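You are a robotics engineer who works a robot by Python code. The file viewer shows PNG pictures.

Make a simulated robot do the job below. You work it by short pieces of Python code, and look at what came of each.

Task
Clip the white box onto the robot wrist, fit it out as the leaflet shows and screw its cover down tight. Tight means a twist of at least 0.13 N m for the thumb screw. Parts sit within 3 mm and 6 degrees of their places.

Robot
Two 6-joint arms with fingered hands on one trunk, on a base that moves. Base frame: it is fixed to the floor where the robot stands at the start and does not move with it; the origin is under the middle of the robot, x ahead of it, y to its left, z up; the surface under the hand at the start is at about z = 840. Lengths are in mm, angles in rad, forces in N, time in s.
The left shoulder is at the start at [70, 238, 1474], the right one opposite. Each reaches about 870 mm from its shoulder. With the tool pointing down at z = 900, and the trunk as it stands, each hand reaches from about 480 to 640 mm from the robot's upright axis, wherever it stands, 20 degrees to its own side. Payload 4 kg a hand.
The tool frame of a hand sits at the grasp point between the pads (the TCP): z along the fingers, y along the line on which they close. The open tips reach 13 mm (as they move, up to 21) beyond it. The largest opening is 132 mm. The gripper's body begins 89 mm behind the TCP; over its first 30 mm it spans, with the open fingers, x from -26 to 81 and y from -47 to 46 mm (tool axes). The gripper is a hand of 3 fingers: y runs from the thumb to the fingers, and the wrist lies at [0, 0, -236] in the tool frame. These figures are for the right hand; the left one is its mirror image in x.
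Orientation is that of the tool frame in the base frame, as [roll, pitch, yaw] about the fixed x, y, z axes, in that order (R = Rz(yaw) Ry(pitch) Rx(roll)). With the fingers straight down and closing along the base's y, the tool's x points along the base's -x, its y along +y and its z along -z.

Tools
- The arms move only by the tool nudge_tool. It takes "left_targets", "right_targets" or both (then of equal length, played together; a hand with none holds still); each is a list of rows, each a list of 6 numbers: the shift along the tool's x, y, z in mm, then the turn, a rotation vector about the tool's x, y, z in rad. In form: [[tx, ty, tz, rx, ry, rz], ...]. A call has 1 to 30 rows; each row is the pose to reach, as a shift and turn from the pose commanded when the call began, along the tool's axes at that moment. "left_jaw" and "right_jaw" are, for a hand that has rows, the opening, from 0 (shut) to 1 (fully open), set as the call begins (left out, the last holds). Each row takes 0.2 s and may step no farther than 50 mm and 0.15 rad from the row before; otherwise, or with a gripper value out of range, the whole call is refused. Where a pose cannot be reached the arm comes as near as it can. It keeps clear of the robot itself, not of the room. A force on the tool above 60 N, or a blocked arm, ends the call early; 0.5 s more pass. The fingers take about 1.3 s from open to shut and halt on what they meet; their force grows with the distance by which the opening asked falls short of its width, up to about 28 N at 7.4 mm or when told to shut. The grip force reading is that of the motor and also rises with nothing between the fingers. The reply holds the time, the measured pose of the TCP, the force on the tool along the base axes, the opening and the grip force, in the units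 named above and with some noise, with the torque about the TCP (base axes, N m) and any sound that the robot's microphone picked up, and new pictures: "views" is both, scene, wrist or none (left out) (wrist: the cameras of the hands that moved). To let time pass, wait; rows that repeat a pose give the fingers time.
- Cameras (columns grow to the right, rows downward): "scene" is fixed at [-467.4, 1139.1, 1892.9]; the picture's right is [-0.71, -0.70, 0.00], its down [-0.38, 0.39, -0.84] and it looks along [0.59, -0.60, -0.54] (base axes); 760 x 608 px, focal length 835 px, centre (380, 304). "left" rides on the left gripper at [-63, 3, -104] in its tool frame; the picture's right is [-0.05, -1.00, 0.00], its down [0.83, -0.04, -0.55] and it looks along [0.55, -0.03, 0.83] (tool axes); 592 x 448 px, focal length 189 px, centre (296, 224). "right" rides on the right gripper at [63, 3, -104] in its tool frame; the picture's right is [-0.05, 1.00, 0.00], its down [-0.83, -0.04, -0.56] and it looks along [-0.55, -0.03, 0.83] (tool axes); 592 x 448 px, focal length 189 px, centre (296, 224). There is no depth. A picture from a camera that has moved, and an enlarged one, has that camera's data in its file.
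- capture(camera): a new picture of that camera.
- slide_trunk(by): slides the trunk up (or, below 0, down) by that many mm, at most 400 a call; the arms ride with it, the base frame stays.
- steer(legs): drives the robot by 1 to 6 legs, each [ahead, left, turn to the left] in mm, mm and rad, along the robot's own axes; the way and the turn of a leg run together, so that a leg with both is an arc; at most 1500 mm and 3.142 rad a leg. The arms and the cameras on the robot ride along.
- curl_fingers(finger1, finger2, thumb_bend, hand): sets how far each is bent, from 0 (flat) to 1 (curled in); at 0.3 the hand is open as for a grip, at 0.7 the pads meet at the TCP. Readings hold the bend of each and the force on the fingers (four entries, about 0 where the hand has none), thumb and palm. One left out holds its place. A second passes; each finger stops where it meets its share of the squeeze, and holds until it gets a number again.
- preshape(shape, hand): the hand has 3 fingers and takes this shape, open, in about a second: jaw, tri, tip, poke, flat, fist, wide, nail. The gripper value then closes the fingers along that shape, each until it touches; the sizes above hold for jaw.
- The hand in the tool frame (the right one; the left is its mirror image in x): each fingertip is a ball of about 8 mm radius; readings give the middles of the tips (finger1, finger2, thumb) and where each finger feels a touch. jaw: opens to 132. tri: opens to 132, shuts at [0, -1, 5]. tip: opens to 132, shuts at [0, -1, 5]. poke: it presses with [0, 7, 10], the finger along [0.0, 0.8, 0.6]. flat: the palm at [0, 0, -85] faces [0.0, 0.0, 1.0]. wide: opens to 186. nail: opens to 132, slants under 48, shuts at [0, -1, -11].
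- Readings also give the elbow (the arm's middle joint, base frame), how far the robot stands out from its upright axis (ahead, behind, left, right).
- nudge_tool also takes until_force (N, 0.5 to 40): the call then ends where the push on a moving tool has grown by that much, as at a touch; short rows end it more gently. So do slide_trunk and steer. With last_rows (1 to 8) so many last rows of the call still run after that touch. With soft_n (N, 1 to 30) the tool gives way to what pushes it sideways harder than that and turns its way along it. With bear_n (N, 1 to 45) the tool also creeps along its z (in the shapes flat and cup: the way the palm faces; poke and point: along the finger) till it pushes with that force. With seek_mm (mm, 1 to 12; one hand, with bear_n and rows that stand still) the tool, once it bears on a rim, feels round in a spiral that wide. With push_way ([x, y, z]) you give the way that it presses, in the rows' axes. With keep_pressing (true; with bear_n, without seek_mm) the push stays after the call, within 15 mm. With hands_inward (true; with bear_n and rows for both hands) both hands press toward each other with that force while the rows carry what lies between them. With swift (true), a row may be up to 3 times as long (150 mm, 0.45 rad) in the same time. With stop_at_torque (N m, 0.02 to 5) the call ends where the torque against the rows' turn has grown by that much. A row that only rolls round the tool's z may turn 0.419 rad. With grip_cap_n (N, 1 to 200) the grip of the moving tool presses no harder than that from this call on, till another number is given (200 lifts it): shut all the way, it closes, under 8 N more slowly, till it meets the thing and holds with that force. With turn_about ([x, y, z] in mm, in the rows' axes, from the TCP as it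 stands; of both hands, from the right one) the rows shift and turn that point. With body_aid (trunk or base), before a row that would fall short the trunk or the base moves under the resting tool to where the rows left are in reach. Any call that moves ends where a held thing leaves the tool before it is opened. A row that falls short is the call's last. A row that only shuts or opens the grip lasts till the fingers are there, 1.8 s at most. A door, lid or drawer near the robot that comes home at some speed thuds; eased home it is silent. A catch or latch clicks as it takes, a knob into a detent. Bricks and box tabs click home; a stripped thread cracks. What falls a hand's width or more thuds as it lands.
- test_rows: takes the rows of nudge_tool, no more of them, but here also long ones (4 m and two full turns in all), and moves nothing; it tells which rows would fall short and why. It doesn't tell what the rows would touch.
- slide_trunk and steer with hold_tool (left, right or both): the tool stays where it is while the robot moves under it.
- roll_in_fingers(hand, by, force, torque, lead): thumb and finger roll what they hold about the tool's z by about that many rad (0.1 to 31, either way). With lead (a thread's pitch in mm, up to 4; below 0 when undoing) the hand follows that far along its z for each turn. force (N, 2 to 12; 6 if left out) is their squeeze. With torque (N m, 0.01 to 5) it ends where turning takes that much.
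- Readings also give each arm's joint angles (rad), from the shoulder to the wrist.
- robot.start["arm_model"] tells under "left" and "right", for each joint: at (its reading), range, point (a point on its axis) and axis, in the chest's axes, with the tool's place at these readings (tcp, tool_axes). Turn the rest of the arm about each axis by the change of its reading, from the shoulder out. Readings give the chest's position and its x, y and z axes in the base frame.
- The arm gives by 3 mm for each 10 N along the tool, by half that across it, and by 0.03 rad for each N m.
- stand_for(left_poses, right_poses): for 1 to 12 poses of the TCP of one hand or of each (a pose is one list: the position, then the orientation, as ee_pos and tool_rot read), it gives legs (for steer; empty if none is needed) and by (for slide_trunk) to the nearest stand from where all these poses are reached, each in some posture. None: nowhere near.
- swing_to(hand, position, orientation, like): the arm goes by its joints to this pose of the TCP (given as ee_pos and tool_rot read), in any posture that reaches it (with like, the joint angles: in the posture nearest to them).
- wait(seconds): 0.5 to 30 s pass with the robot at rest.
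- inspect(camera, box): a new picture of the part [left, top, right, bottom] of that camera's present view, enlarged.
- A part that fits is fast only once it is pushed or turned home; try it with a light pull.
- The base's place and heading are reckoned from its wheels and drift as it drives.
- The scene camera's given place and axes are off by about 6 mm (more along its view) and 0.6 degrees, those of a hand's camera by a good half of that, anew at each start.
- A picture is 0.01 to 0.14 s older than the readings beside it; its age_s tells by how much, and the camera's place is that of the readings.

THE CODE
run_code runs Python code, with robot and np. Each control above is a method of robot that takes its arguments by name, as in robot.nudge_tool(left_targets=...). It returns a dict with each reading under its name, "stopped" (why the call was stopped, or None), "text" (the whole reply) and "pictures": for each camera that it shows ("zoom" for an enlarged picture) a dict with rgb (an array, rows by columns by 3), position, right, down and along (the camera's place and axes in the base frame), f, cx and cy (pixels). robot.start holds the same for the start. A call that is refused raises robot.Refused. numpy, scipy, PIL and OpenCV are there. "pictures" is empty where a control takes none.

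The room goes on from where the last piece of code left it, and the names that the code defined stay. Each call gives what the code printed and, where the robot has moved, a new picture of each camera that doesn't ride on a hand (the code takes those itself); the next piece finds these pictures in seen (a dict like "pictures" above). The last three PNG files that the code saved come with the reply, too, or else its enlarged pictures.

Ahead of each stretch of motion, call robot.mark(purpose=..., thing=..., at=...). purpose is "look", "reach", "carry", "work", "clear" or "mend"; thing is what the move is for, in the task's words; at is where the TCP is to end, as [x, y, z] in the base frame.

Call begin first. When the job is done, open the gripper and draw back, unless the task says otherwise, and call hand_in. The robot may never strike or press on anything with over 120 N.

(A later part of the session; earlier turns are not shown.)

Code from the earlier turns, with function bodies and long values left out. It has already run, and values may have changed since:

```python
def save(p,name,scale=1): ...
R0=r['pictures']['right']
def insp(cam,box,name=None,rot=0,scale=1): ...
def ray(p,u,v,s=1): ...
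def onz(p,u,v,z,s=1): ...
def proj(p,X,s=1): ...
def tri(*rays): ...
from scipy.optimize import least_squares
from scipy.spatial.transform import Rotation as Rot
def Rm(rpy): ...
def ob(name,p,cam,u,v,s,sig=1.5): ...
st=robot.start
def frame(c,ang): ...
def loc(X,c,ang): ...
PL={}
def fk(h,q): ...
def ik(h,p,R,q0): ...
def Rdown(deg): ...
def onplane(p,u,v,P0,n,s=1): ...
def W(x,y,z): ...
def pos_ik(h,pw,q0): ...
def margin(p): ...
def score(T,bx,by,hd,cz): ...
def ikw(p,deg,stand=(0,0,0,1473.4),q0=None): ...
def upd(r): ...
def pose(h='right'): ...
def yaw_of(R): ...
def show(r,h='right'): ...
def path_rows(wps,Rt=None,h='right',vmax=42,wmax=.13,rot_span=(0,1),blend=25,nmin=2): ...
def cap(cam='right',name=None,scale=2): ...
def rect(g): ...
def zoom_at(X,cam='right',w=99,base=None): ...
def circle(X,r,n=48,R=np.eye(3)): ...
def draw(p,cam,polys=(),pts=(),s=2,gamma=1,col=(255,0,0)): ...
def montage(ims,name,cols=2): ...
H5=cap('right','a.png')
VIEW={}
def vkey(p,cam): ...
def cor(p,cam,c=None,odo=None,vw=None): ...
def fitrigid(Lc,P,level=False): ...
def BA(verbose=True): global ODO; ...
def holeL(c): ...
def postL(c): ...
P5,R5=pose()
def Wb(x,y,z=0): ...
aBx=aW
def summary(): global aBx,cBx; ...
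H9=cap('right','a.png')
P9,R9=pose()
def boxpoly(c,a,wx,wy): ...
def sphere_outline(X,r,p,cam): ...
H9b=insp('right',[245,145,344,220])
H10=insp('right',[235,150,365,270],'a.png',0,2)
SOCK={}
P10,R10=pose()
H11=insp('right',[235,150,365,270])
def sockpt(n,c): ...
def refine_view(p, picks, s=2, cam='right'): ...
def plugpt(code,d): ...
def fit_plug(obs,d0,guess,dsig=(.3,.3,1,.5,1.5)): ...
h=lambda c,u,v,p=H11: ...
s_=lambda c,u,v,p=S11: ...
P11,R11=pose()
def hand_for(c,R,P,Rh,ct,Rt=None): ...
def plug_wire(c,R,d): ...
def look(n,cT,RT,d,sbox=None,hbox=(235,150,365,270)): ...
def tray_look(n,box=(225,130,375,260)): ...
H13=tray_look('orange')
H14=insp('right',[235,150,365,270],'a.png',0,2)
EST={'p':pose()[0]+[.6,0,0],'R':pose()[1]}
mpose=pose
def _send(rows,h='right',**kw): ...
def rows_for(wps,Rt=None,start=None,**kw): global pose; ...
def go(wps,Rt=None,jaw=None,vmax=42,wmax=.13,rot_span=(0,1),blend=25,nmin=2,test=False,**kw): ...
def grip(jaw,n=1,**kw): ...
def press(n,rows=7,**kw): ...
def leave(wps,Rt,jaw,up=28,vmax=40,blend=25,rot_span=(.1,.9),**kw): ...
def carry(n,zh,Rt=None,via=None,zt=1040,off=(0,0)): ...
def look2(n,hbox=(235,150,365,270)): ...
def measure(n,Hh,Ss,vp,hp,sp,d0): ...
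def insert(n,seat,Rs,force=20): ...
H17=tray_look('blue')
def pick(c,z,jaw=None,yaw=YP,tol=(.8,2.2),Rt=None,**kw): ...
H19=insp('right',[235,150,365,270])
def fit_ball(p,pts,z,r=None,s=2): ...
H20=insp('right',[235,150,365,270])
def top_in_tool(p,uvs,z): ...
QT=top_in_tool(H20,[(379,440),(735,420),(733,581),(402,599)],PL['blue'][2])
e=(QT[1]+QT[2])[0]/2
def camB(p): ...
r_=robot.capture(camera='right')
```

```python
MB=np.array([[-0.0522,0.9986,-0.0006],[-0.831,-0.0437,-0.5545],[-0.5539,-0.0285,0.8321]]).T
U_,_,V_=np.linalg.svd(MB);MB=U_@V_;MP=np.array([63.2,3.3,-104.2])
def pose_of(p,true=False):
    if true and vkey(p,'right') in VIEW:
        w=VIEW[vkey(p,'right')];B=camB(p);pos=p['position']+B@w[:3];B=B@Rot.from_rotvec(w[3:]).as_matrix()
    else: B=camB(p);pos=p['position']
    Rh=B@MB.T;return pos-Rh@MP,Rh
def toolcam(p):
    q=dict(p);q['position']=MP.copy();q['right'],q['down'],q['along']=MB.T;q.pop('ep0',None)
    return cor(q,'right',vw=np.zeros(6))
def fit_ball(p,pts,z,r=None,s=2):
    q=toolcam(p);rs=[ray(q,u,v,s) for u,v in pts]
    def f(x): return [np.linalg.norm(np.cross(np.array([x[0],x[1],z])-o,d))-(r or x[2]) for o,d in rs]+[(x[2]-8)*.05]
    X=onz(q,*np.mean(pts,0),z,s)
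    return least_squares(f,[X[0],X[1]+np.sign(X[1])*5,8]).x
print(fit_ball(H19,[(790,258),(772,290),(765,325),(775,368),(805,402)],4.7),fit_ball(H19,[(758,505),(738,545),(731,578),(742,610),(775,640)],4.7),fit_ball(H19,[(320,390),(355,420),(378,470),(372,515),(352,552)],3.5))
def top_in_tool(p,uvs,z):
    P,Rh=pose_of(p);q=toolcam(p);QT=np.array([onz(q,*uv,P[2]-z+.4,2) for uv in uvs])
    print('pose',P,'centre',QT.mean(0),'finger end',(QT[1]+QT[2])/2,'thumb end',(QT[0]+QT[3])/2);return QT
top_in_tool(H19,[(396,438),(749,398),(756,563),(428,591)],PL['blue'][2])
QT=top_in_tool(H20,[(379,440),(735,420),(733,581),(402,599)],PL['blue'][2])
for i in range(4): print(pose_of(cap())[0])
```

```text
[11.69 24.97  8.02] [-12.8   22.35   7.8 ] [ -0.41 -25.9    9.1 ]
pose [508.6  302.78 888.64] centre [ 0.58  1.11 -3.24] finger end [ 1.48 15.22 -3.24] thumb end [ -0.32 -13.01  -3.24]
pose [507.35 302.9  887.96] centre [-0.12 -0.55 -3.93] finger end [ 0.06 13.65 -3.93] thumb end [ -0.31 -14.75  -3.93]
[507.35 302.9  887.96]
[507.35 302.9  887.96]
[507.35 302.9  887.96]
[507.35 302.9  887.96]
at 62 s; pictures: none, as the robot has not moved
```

```python
def pnp_top(p,uvs,dim):
    # rectangle of known size, level, in the tool frame: x,y,z,yaw
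    q=toolcam(p);L=np.array([[dim[1]/2,-dim[0]/2,0],[dim[1]/2,dim[0]/2,0],[-dim[1]/2,dim[0]/2,0],[-dim[1]/2,-dim[0]/2,0]])
    r=least_squares(lambda x:(proj(q,x[:3]+L@frame(0,x[3]).T,2)-uvs).ravel(),[0,0,0,0]);return r.x,np.abs(r.fun).max().round(1)
print('H9 ',pnp_top(H9b,[(341,371),(836,347),(833,728),(386,750)],(31.5,27.4)),P9,pose_of(H9b)[0])
print('H10',pnp_top(H10,[(352,362),(754,338),(751,624),(395,641)],(31.5,27.4)),P10,pose_of(H10)[0])
print('H13',pnp_top(H13,[(444,396),(731,382),(728,571),(465,583)],(28.7,21.5)),[496,411.6,911.8],pose_of(H13)[0])
print('H14',pnp_top(H14,[(372,403),(728,381),(731,607),(406,621)],(28.7,21.5)),[497.5,413.5,890.7],pose_of(H14)[0])
print('H17',pnp_top(H17,[(428,441),(710,427),(708,562),(446,576)],(28.7,15.6)),[507.8,304.7,911.7],pose_of(H17)[0])
print('H19',pnp_top(H19,[(396,438),(749,398),(756,563),(428,591)],(28.7,15.6)),[507,303.6,889.9],pose_of(H19)[0])
print('H20',pnp_top(H20,[(379,440),(735,420),(733,581),(402,599)],(28.7,15.6)),[508.5,301.9,890],pose_of(H20)[0])
print(robot.capture(camera='right')['text'])
```

```text
H9  (array([-0.74, -1.32, 37.08,  0.13]), np.float64(1.6)) [503.1 359.3 930.4] [504.58 360.24 929.57]
H10 (array([ 0.41, -0.43, -2.83, -0.55]), np.float64(1.7)) [505.  356.3 890.3] [504.58 358.47 889.55]
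H13 (array([ 0.32,  2.34, 19.12, -0.05]), np.float64(1.4)) [496, 411.6, 911.8] [496.38 411.85 910.47]
H14 (array([-0.57, -0.81, -2.5 , -0.78]), np.float64(4.1)) [497.5, 413.5, 890.7] [496.99 413.6  890.11]
H17 (array([-1.61,  0.26, 19.33, -0.27]), np.float64(1.9)) [507.8, 304.7, 911.7] [507.54 304.65 911.49]
H19 (array([-0.16,  1.09, -2.05, -3.65]), np.float64(2.6)) [507, 303.6, 889.9] [508.6  302.78 888.64]
H20 (array([-0.61, -0.57, -3.14, -0.57]), np.float64(1.7)) [508.5, 301.9, 890] [507.35 302.9  887.96]
taken
at 62 s; pictures: none, as the robot has not moved
```

```python
KEST=.2
def _send(rows,h='right',**kw):
    rows=[list(map(float,x)) for x in rows]
    r=upd(robot.nudge_tool(right_targets=rows,**kw))
    pm,Rm_=mpose();F=np.array(r['right_wrist_force'])
    pp,Rp=pose_of(cap());pm=(pm+pp)/2
    if r['stopped'] or 'bear_n' in kw or 'soft_n' in kw:
        EST['p']=pm-np.array([.15*F[0],.15*F[1],.52*max(F[2],0)]);EST['R']=Rm_
    else:
        pc=EST['p']+EST['R']@np.array(rows[-1][:3]);Rc=EST['R']@Rot.from_rotvec(rows[-1][3:]).as_matrix()
        k=(.6 if np.linalg.norm(rows[-1][:3])>80 else KEST) if np.linalg.norm(F)<5 else 0
        if not np.any(rows[-1]): k=0
        EST['p']=pc+k*(pm-pc);EST['R']=Rc@Rot.from_rotvec(k*Rot.from_matrix(Rc.T@Rm_).as_rotvec()).as_matrix()
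    show(r);print('    by picture',pp,'EST',EST['p']);return r
r=grip(22/132)
H21=insp('right',[235,150,365,270]);draw(H21,'right',[],gamma=.6).save('a.png')
```

```text
t 63.0 stop: None | pos [508.3 301.7 889.8] yaw -81.80 z-axis [-0.004, -0.007, -1.0] F [-0.4, -1.1, 0.1] M [0.01, 0.03, -0.02] w 24.6 gf 10.7
    right_mean force: [-0.26, -0.34, 0.01]
    right_finger forces: [6.8, 4.9, 0.0, 0.0, 11.0, 0.0]
    right_fingertips: [[12.0, 20.0, 5.5], [-12.0, 19.8, 5.0], [0.0, -19.1, 3.7]]
    right_touch: [[10.1, 15.9, 3.9], [-6.7, 16.1, 3.8], [-0.4, -12.5, 3.7]]
    right_joint angles: [-0.073, 0.347, 0.0, 1.527, 0.349, -1.463, 0.899]
    right joints allow a turn about the tool's z of: [2.094, -3.84]
    by picture [507.06 302.79 887.85] EST [508.63 303.04 889.83]
at 63 s; pictures: scene, a.png
```

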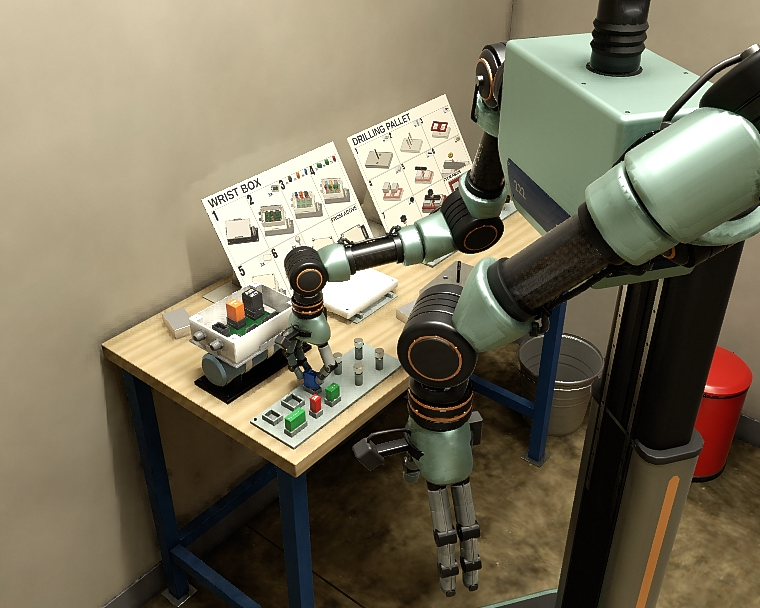

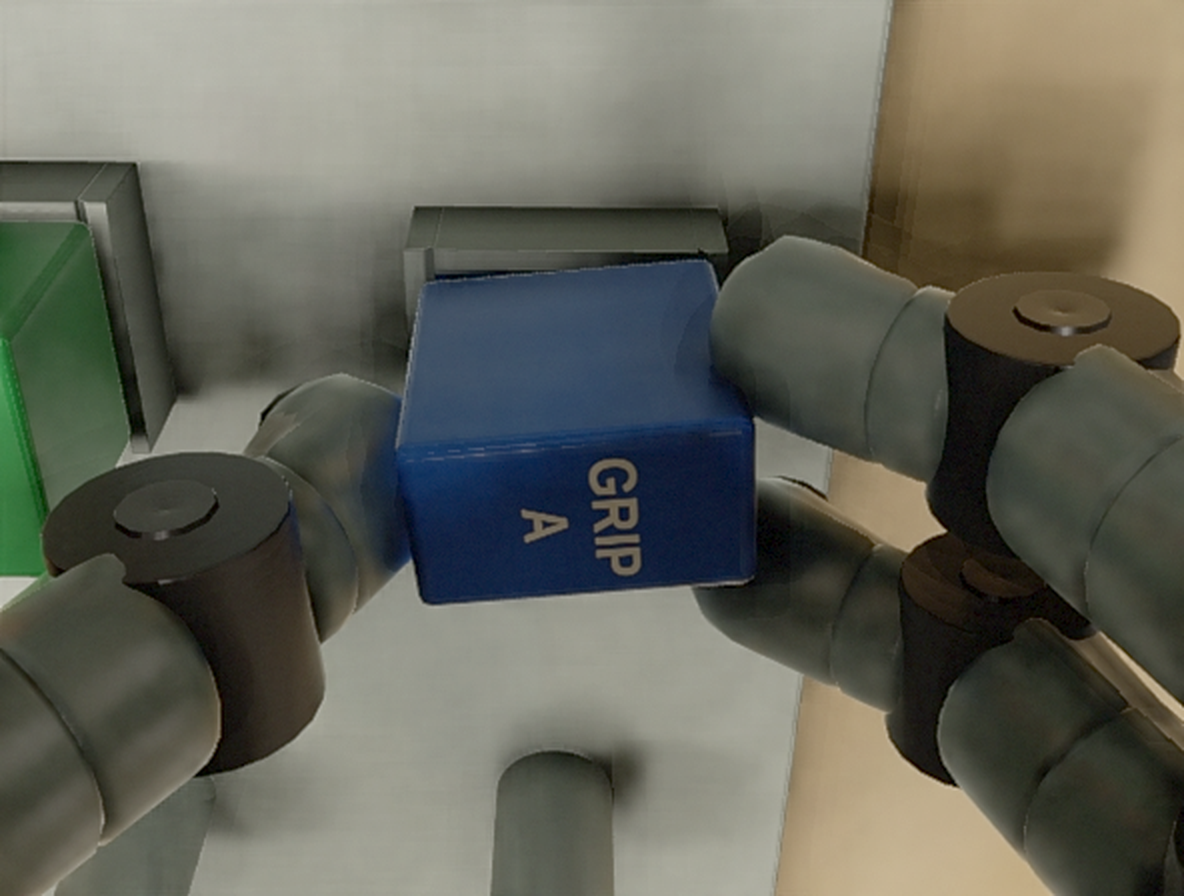

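```python
x,_=pnp_top(H21,[(396,449),(754,418),(753,583),(423,606)],(28.7,15.6));print(x)
r=carry('blue',1003.5,Rt=Rdown(aBx-90+x[3]),off=(-.3,.7))
H22,S22=look2('blue')
```

```text
[-0.7   1.   -3.75 -2.05]
11 every row is in reach
t 66.1 stop: None | pos [ 679.8  386.1 1002. ] yaw -87.12 z-axis [-0.003, 0.006, -1.0] F [-0.7, -0.2, -0.2] M [-0.01, 0.05, 0.0] w 23.3 gf 3.7
    right_finger forces: [3.5, 1.3, 0.1, 0.0, 4.0, 0.0]
    right_fingertips: [[12.0, 20.0, 5.5], [-11.9, 17.5, 4.9], [-0.5, -19.8, 4.3]]
    right_touch: [[11.7, 15.2, 5.4], [-5.4, 17.6, 5.0], [0.7, -13.5, 4.7]]
    right_joint angles: [0.515, 0.476, 0.0, 1.031, 0.417, -1.59, 0.768]
    right joints allow a turn about the tool's z of: [2.094, -3.665]
    by picture [ 679.16  385.18 1001.32] EST [ 679.92  385.32 1002.4 ]
at 66 s; pictures: scene, a.png, b.png
```

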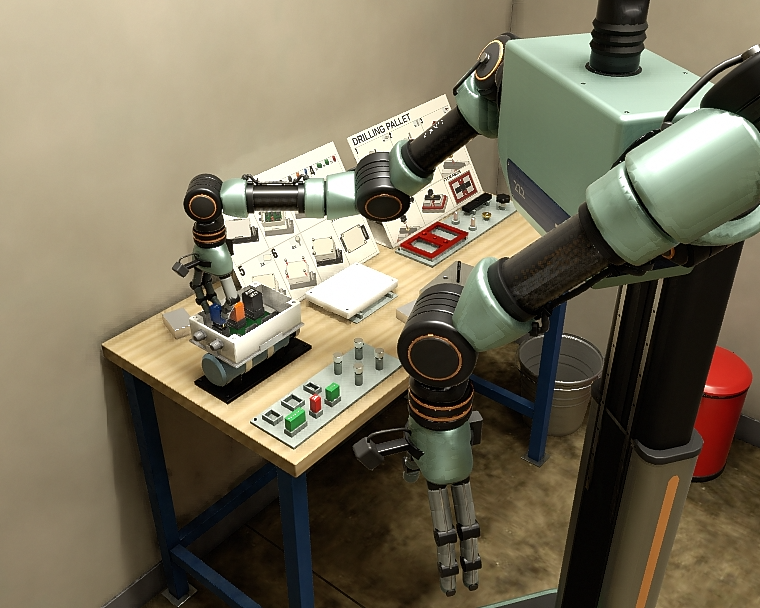

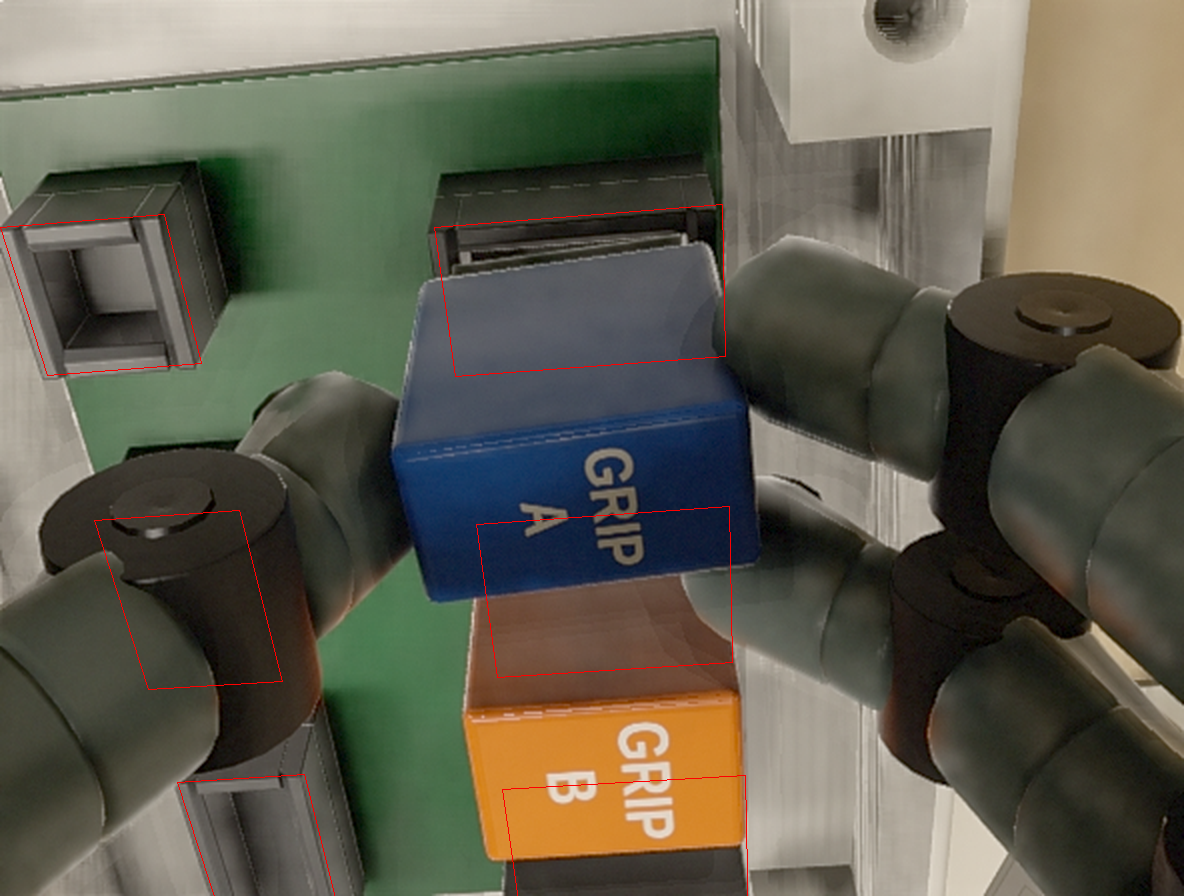

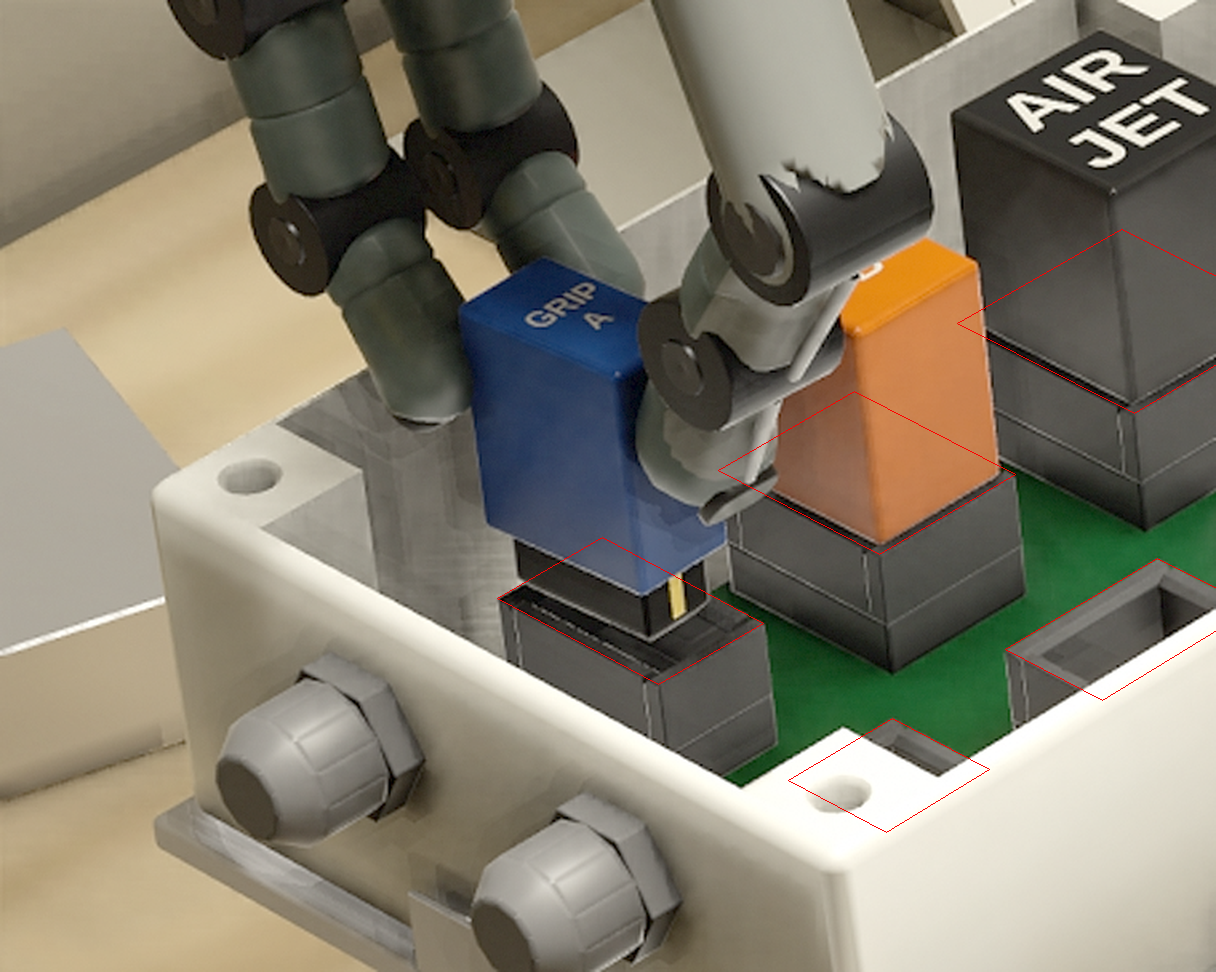

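```python
def refine_view(p,picks,s=2,cam='right'):
    def f(w):
        q=cor(p,cam,vw=w);return np.r_[np.concatenate([(proj(q,X,s)-[u,v])/2 for X,u,v in picks]),w/[1,1,1,.002,.002,.002]]
    r=least_squares(f,np.zeros(6),x_scale=[1,1,1,.003,.003,.003]);VIEW[vkey(p,cam)]=r.x;print('view',r.x[:3],np.degrees(r.x[3:]),'res',r.fun[:-6]*2)
def measure(n,Hh,Ss,vp,hp,sp,d0):
    refine_view(Hh,[((sockpt(a,b) if a in SOCK else Wb(*postL(b))),u,v) for a,b,u,v in vp])
    P,Rh=pose_of(Hh,True);print('true pose',P,'EST',EST['p']);EST['p'],EST['R']=P,Rh
    c,R,d=fit_plug([(k,Hh,'right',u,v,2) for k,u,v in hp]+[(k,Ss,'scene',u,v,1.6) for k,u,v in sp],d0,P+[0,0,-(d0[2]-2)])
    print('shoulder vs socket',loc(c,Wb(*SOCK[n]),aBx),'foot',loc(c-R[:,2]*d[4],Wb(*SOCK[n]),aBx),'top in tool',(c+R[:,2]*d[2]-P)@Rh)
    seat,Rs=hand_for(c,R,P,Rh,Wb(*SOCK[n]));print('seat',seat,'shift',seat-P)
    return seat,Rs
seat,Rs=measure('blue',H22,S22,[('blue','nl',429,234),('blue','fl',716,208),('red','fl',158,217),('red','fr',196,366),('red','nr',42,379),('post','fl',791,143)],
 [('t_nl',390,450),('t_fl',746,397),('t_fr',758,565),('t_nr',429,604),('b_nl',423,282),('b_fl',710,241)],
 [('t_fl',458,307),('t_nl',617,376),('t_fr',545,257),('b_fl',487,527),('b_nl',641,597),('b_nr',727,543),('f_fl',519,580),('f_nl',649,640),('f_nr',709,602)],(28.7,15.6,33,2.4,8.9))
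```

```text
view [ 0.74 -0.35 -0.27] [-0.    0.02 -0.03] res [-0.66 -2.52 -0.74  0.8   0.37  1.33  0.06  1.25  0.2  -0.24  0.87 -0.58]
true pose [ 679.94  385.61 1001.35] EST [ 679.92  385.32 1002.4 ]
dims [28.41 15.57 33.22  2.45  8.92] tilt deg [0.65 0.43 3.57] maxres px 4.571949279430214
shoulder vs socket [-0.1   2.33 13.45] foot [-0.17  2.43  4.53] top in tool [ 0.5   1.01 -4.11]
seat [679.94 383.67 987.91] shift [ -0.    -1.95 -13.45]
at 66 s; pictures: none, as the robot has not moved
```

```python
def start_in(n,seat,Rs,uf=5,z0=10.3):
    go([seat+[0,0,z0],seat+[0,0,0]],Rs,vmax=2.6,blend=1,rot_span=(0,.3),until_force=uf)
    dz=EST['p'][2]-seat[2];print('over seat',dz,loc(EST['p'],seat,aBx));return dz
dz=start_in('blue',seat+[0,.2,0],Rs,uf=3)
H23,S23=look2('blue')
```

```text
t 67.8 stop: stopped in row 6 (right hand): the force on the tool changed by as much as was asked; the commanded pose now lies on the row's line, as far along as the tool got | pos [680.8 383.  995.2] yaw -90.79 z-axis [0.008, -0.01, -1.0] F [0.3, 0.0, -0.3] M [-0.01, -0.03, -0.05] w 24.7 gf 4.2
    right_finger forces: [3.2, 0.2, 0.0, 0.0, 3.6, 0.1]
    right_fingertips: [[12.0, 20.0, 5.5], [-11.6, 17.1, 3.9], [-0.5, -19.8, 4.3]]
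    right_touch: [[11.2, 14.6, 5.2], -, [1.4, -11.9, 3.7]]
    right_joint angles: [0.515, 0.469, 0.0, 1.014, 0.394, -1.58, 0.831]
    right joints allow a turn about the tool's z of: [2.094, -3.84]
    stopped in row 6 (right hand): the force on the tool changed by as much as was asked; the commanded pose now lies on the row's line, as far along as the tool got
    by picture [681.55 382.51 994.55] EST [681.13 382.76 994.88]
over seat 6.970954500914786 [ 1.09 -1.2   6.97]
at 68 s; pictures: scene, a.png, b.png
```

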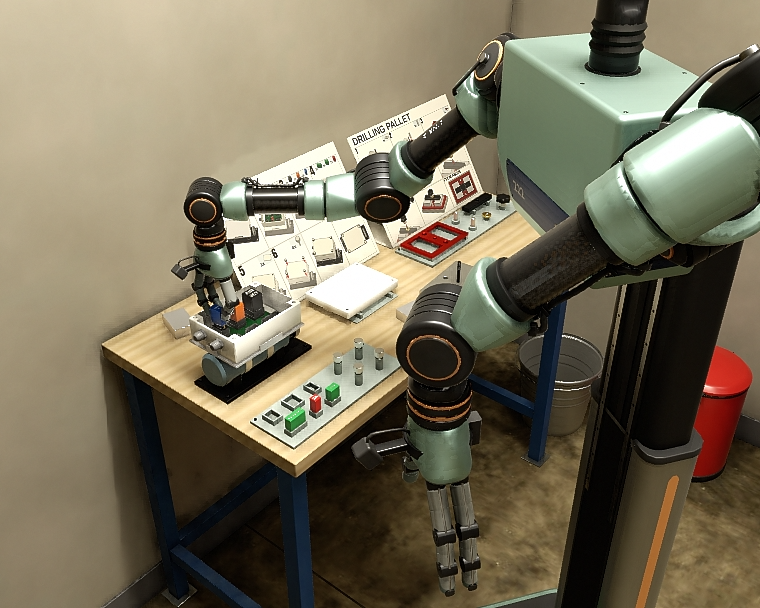

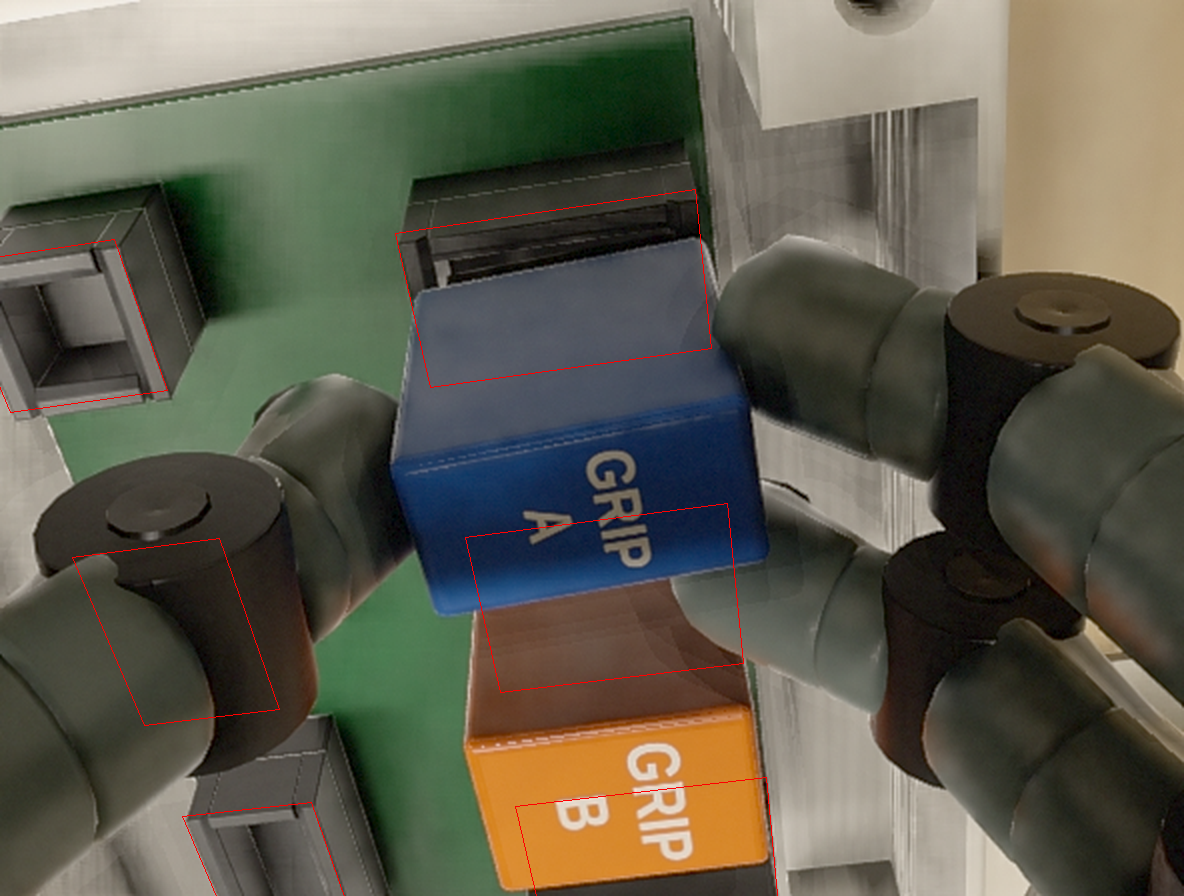

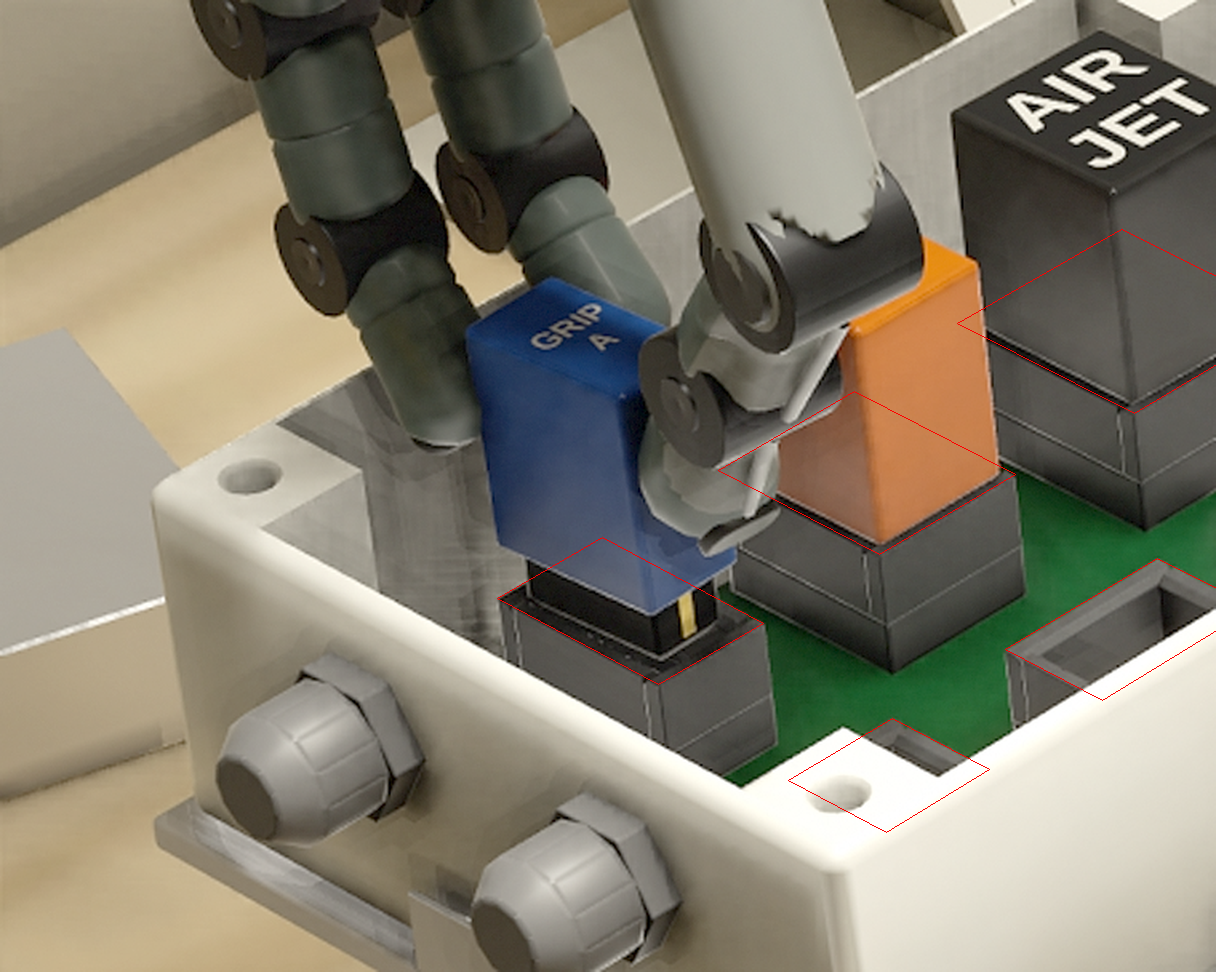

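```python
seat,Rs=measure('blue',H23,S23,[('blue','nl',398,240),('blue','fl',696,196),('red','fl',120,246),('red','fr',169,399),('post','fl',763,129)],
 [('t_nl',388,460),('t_fl',747,390),('t_fr',770,556),('t_nr',439,617),('b_nl',415,293),('b_fl',702,236)],
 [('t_fl',466,328),('t_nl',623,396),('t_fr',552,276),('b_fl',498,544),('b_nl',651,615),('b_nr',737,562),('f_fl',530,596),('f_nl',659,657),('f_nr',718,620)],(28.5,15.6,33.2,2.45,8.9))
```

```text
view [-0.1  -0.63 -0.75] [-0.01  0.   -0.02] res [ 0.04  1.64  0.12  1.84 -1.98  0.8   1.56 -1.84  0.24 -2.2 ]
true pose [681.51 383.44 994.83] EST [681.13 382.76 994.88]
dims [28.44 15.49 33.    2.46  8.73] tilt deg [-0.3   1.1   2.81] maxres px 4.557789130242327
shoulder vs socket [1.34 0.07 8.71] foot [ 1.17  0.02 -0.03] top in tool [ 1.13  1.38 -5.67]
seat [679.62 383.13 986.1 ] shift [-1.89 -0.32 -8.73]
at 68 s; pictures: none, as the robot has not moved
```

```python
go([seat+[0,0,9.4],seat+[0,0,2]],Rs,vmax=1.5,blend=.5,rot_span=(0,.22),until_force=3)
print('over seat',loc(EST['p'],seat,aBx))
H24,S24=look2('blue')
```

```text
t 69.8 stop: stopped in row 8 (right hand): the force on the tool changed by as much as was asked; the commanded pose now lies on the row's line, as far along as the tool got | pos [678.9 382.6 993.9] yaw -93.37 z-axis [0.025, -0.003, -1.0] F [-0.3, -1.0, -0.3] M [-0.01, -0.02, -0.03] w 22.9 gf 6.2
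    right_finger forces: [4.9, 0.0, 0.0, 0.0, 4.7, 0.0]
    right_fingertips: [[12.0, 20.0, 5.5], [-11.9, 15.2, 3.9], [-0.7, -18.5, 4.3]]
    right_touch: [[11.3, 15.7, 5.2], -, [1.4, -12.3, 3.5]]
    right_joint angles: [0.489, 0.468, 0.0, 1.052, 0.387, -1.569, 0.888]
    right joints allow a turn about the tool's z of: [2.094, -3.84]
    stopped in row 8 (right hand): the force on the tool changed by as much as was asked; the commanded pose now lies on the row's line, as far along as the tool got
    by picture [678.8  383.48 993.2 ] EST [678.9  383.19 993.55]
over seat [-0.72  0.12  7.45]
at 70 s; pictures: scene, a.png, b.png
```

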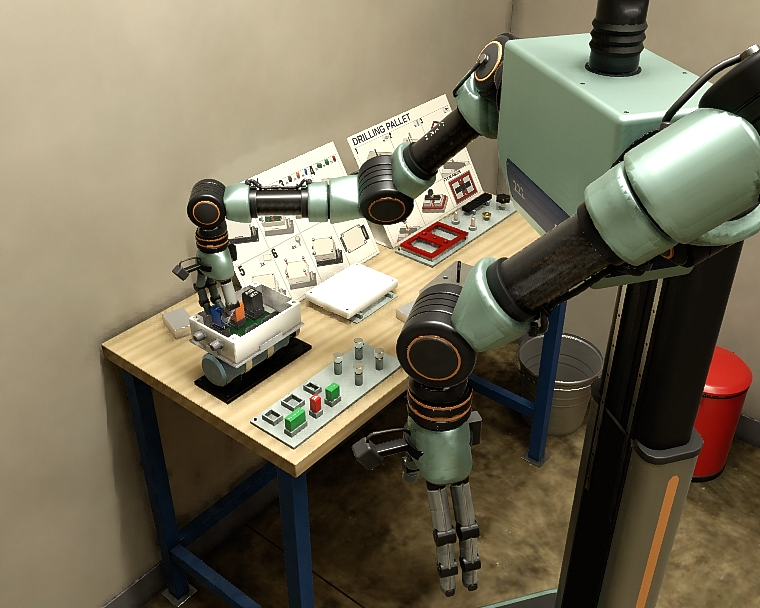

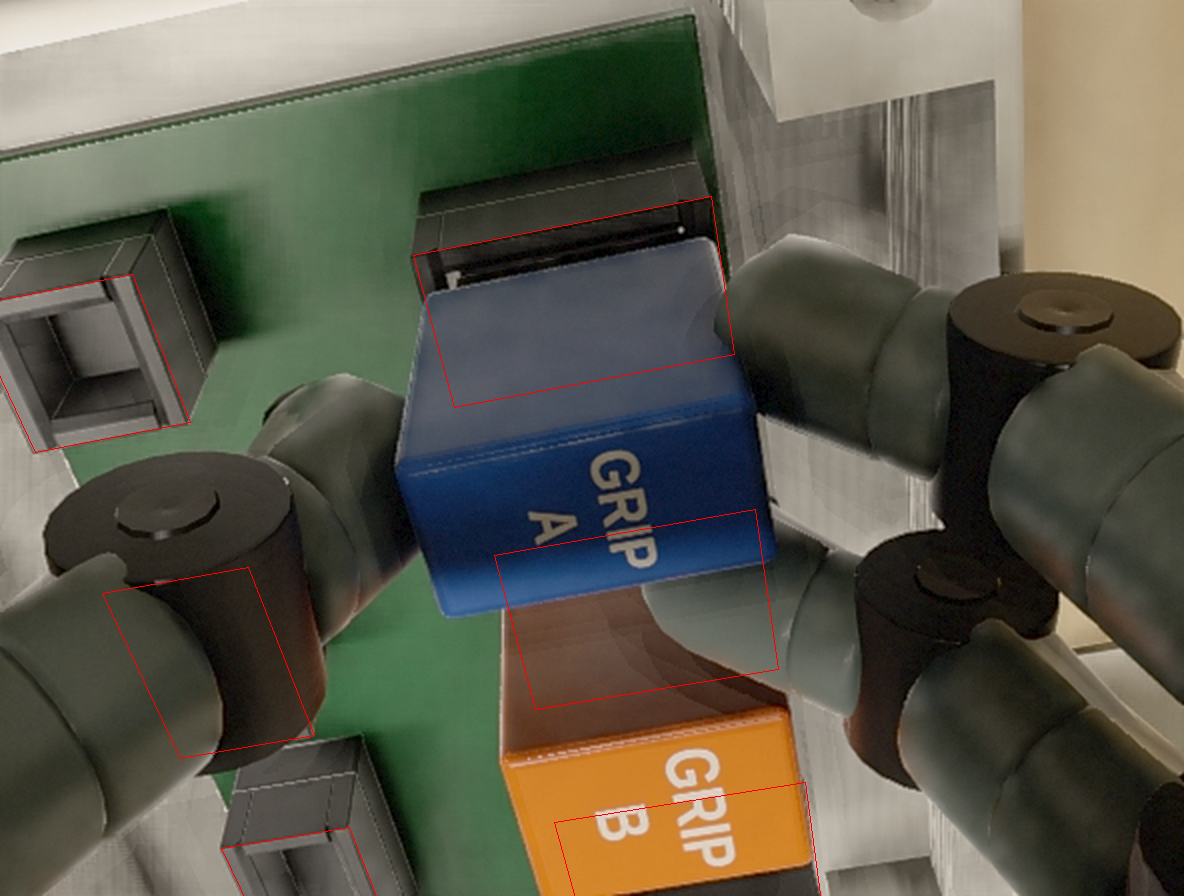

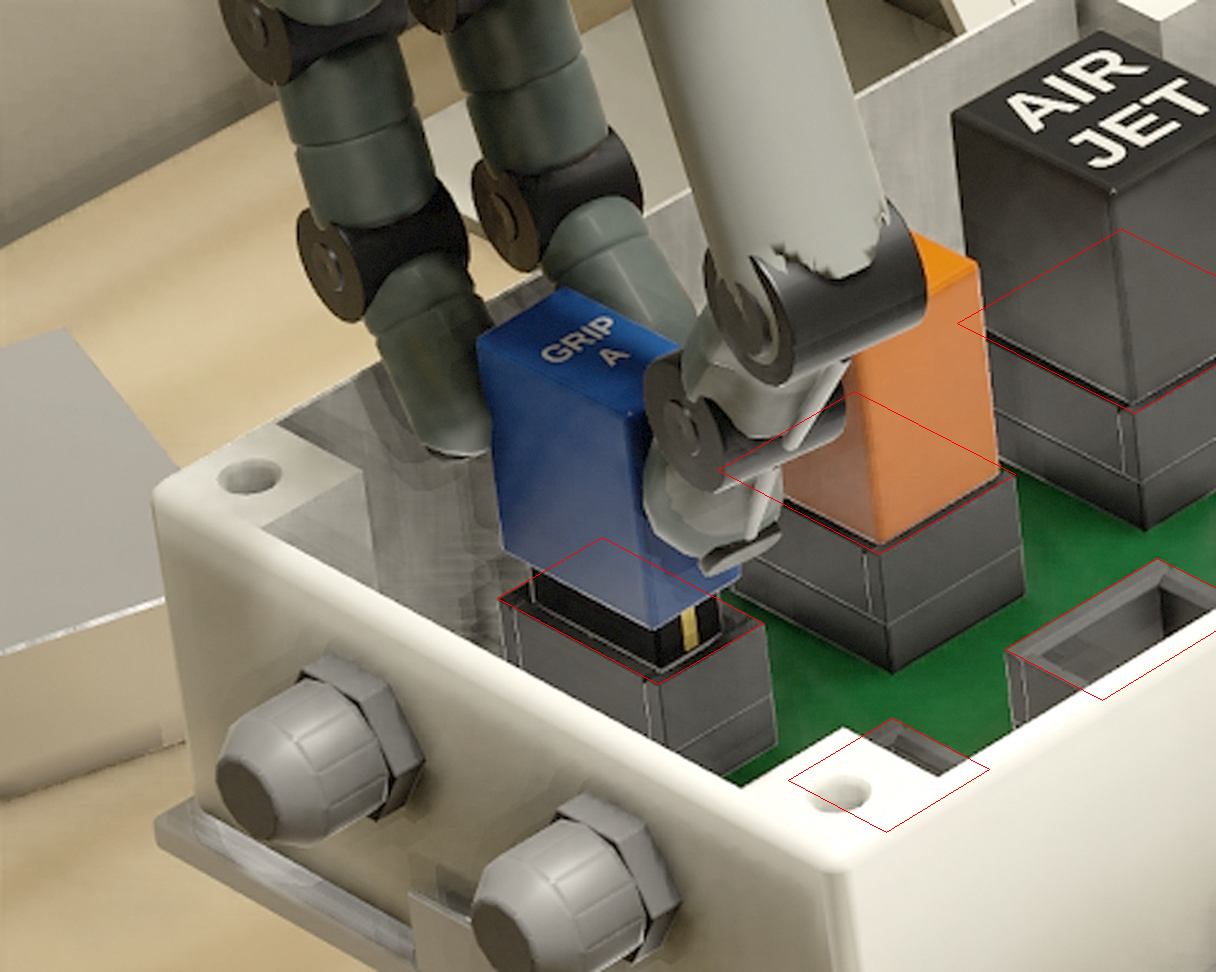

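```python
seat,Rs=measure('blue',H24,S24,[('blue','nl',413,255),('blue','fl',711,197),('red','fl',133,275),('red','fr',189,424),('red','nr',34,453),('post','fl',778,122)],
 [('t_nl',392,461),('t_fl',752,389),('t_fr',778,558),('t_nr',444,619),('b_nl',425,295),('b_fl',714,236)],
 [('t_fl',475,341),('t_nl',631,413),('t_fr',563,287),('b_fl',502,551),('b_nl',655,630),('b_nr',742,578),('f_fl',534,603),('f_nl',662,671),('f_nr',722,634)],(28.5,15.6,33.2,2.45,8.9))
```

```text
view [ 0.23  0.   -0.26] [-0.   -0.01 -0.  ] res [-1.    1.15 -1.03  0.51 -1.4  -0.04  1.05 -0.66  0.78 -0.34  1.42 -0.55]
true pose [679.03 383.6  993.43] EST [678.9  383.19 993.55]
dims [28.57 15.52 33.22  2.45  8.81] tilt deg [-0.81 -1.06  1.35] maxres px 6.242643159316174
shoulder vs socket [0.5  0.11 7.37] foot [ 0.66 -0.02 -1.44] top in tool [ 1.23  1.82 -5.9 ]
seat [679.05 383.15 986.09] shift [ 0.03 -0.44 -7.34]
at 70 s; pictures: none, as the robot has not moved
```

```python
p=EST['p'].copy();dd=frame(0,aBx)@np.array([-.7,0,0])
go([p+dd+[0,0,-.2],p+dd+[0,0,-6]],frame(0,-1.3)@EST['R'],vmax=1.3,blend=.3,rot_span=(0,.2),until_force=5)
print('over seat',loc(EST['p'],seat,aBx))
H25,S25=look2('blue')
```

```text
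t 71.9 stop: None | pos [677.2 384.2 990. ] yaw -94.40 z-axis [0.028, -0.004, -1.0] F [-0.4, 0.9, 3.7] M [0.03, -0.03, 0.0] w 22.8 gf 1.3
    right_finger forces: [3.6, 0.0, 0.0, 0.1, 3.2, 0.0]
    right_fingertips: [[12.0, 20.0, 5.5], [-12.1, 16.9, 3.9], [0.1, -20.2, 3.8]]
    right_touch: [[10.2, 15.2, 4.3], -, [1.4, -13.8, 3.7]]
    right_joint angles: [0.49, 0.463, 0.0, 1.038, 0.382, -1.559, 0.908]
    right joints allow a turn about the tool's z of: [2.094, -3.84]
    by picture [677.81 384.77 988.88] EST [678.16 383.73 987.83]
over seat [-0.84  0.65  1.74]
at 72 s; pictures: scene, a.png, b.png
```

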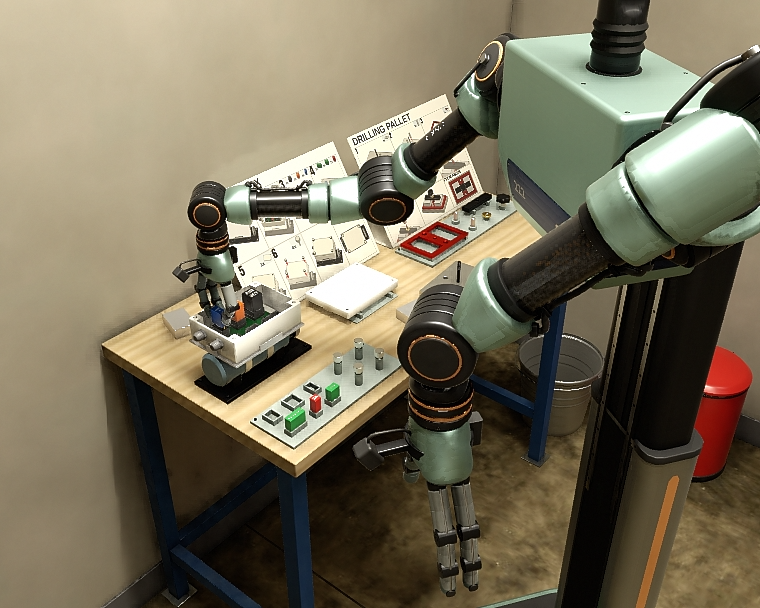

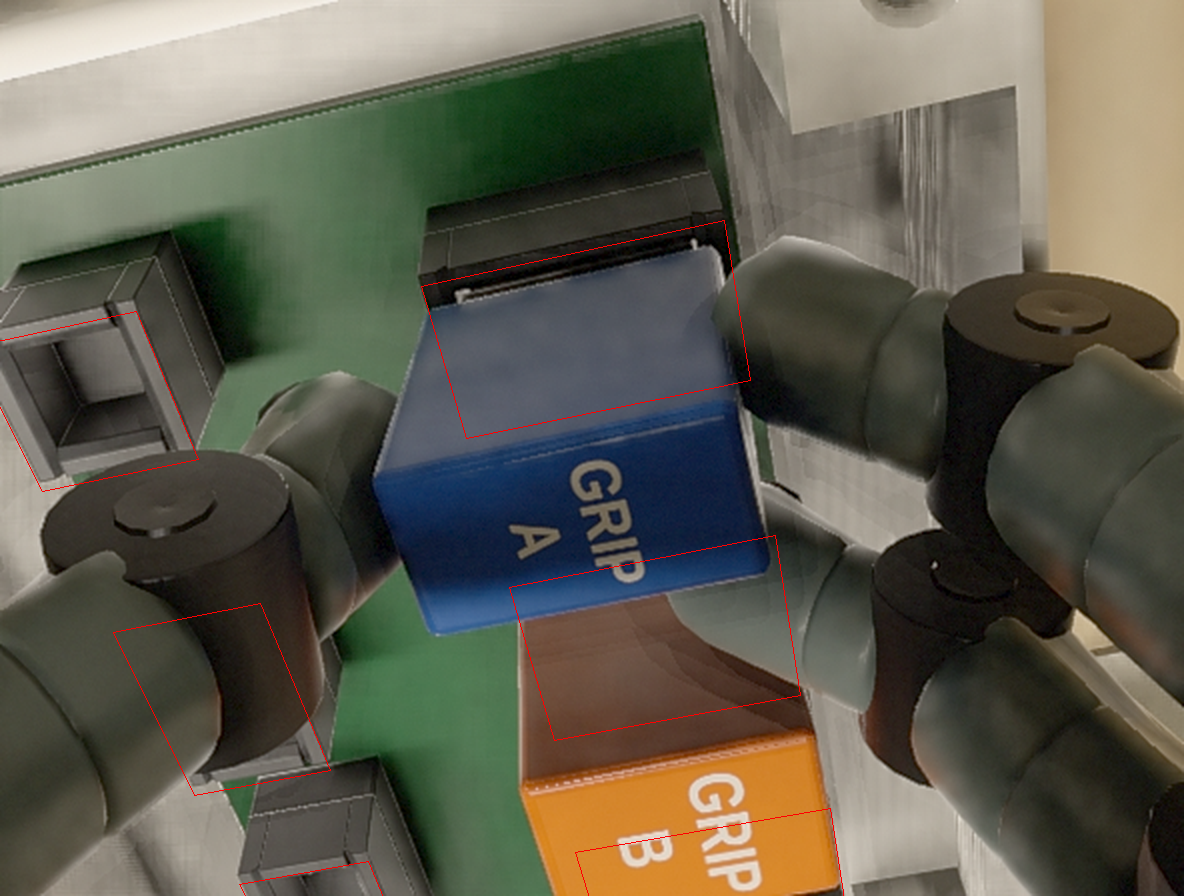

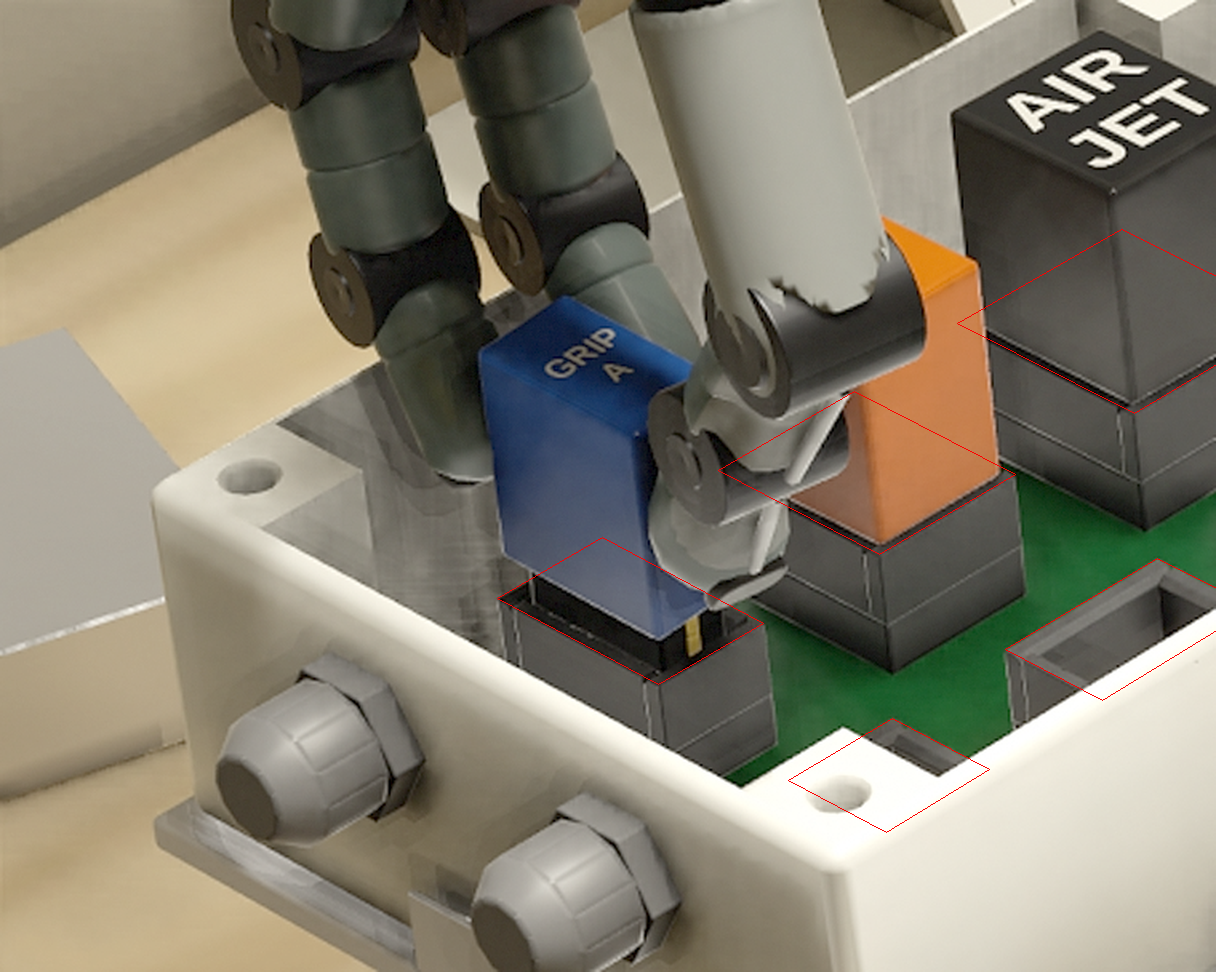

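```python
seat,Rs=measure('blue',H25,S25,[('blue','nl',418,275),('blue','fl',722,210),('red','fl',133,299),('post','fl',792,134)],
 [('t_nl',372,474),('t_fl',735,394),('t_fr',772,571),('t_nr',433,637),('b_nl',430,311),('b_fl',716,245)],
 [('t_fl',477,350),('t_nl',637,433),('t_fr',566,293),('b_fl',503,555),('b_nl',656,641)],(28.5,15.6,33.2,2.45,8.9))
Z=insp('right',[270,165,330,210]);draw(Z,'right',[],gamma=.4).save('a.png')
Z=zoom_at(Wb(*SOCK['blue'])+[0,0,3],'scene',w=36,base=robot.start['pictures']['scene']);draw(Z,'scene',[],s=1.5,gamma=.45).save('b.png')
```

```text
view [ 0.38  1.04 -0.04] [-0.04  0.01 -0.03] res [-0.    0.28 -0.53 -0.46  0.08  1.02  0.47 -0.31]
true pose [678.06 383.81 989.55] EST [678.16 383.73 987.83]
dims [28.37 15.64 33.33  2.45  8.9 ] tilt deg [-3.17 -3.71  2.48] maxres px 5.279010599006369
shoulder vs socket [0.06 0.23 6.92] foot [ 0.64 -0.25 -1.95] top in tool [ 2.24  0.65 -9.37]
seat [679.63 382.48 982.72] shift [ 1.56 -1.33 -6.83]
at 72 s; pictures: a.png, b.png
```

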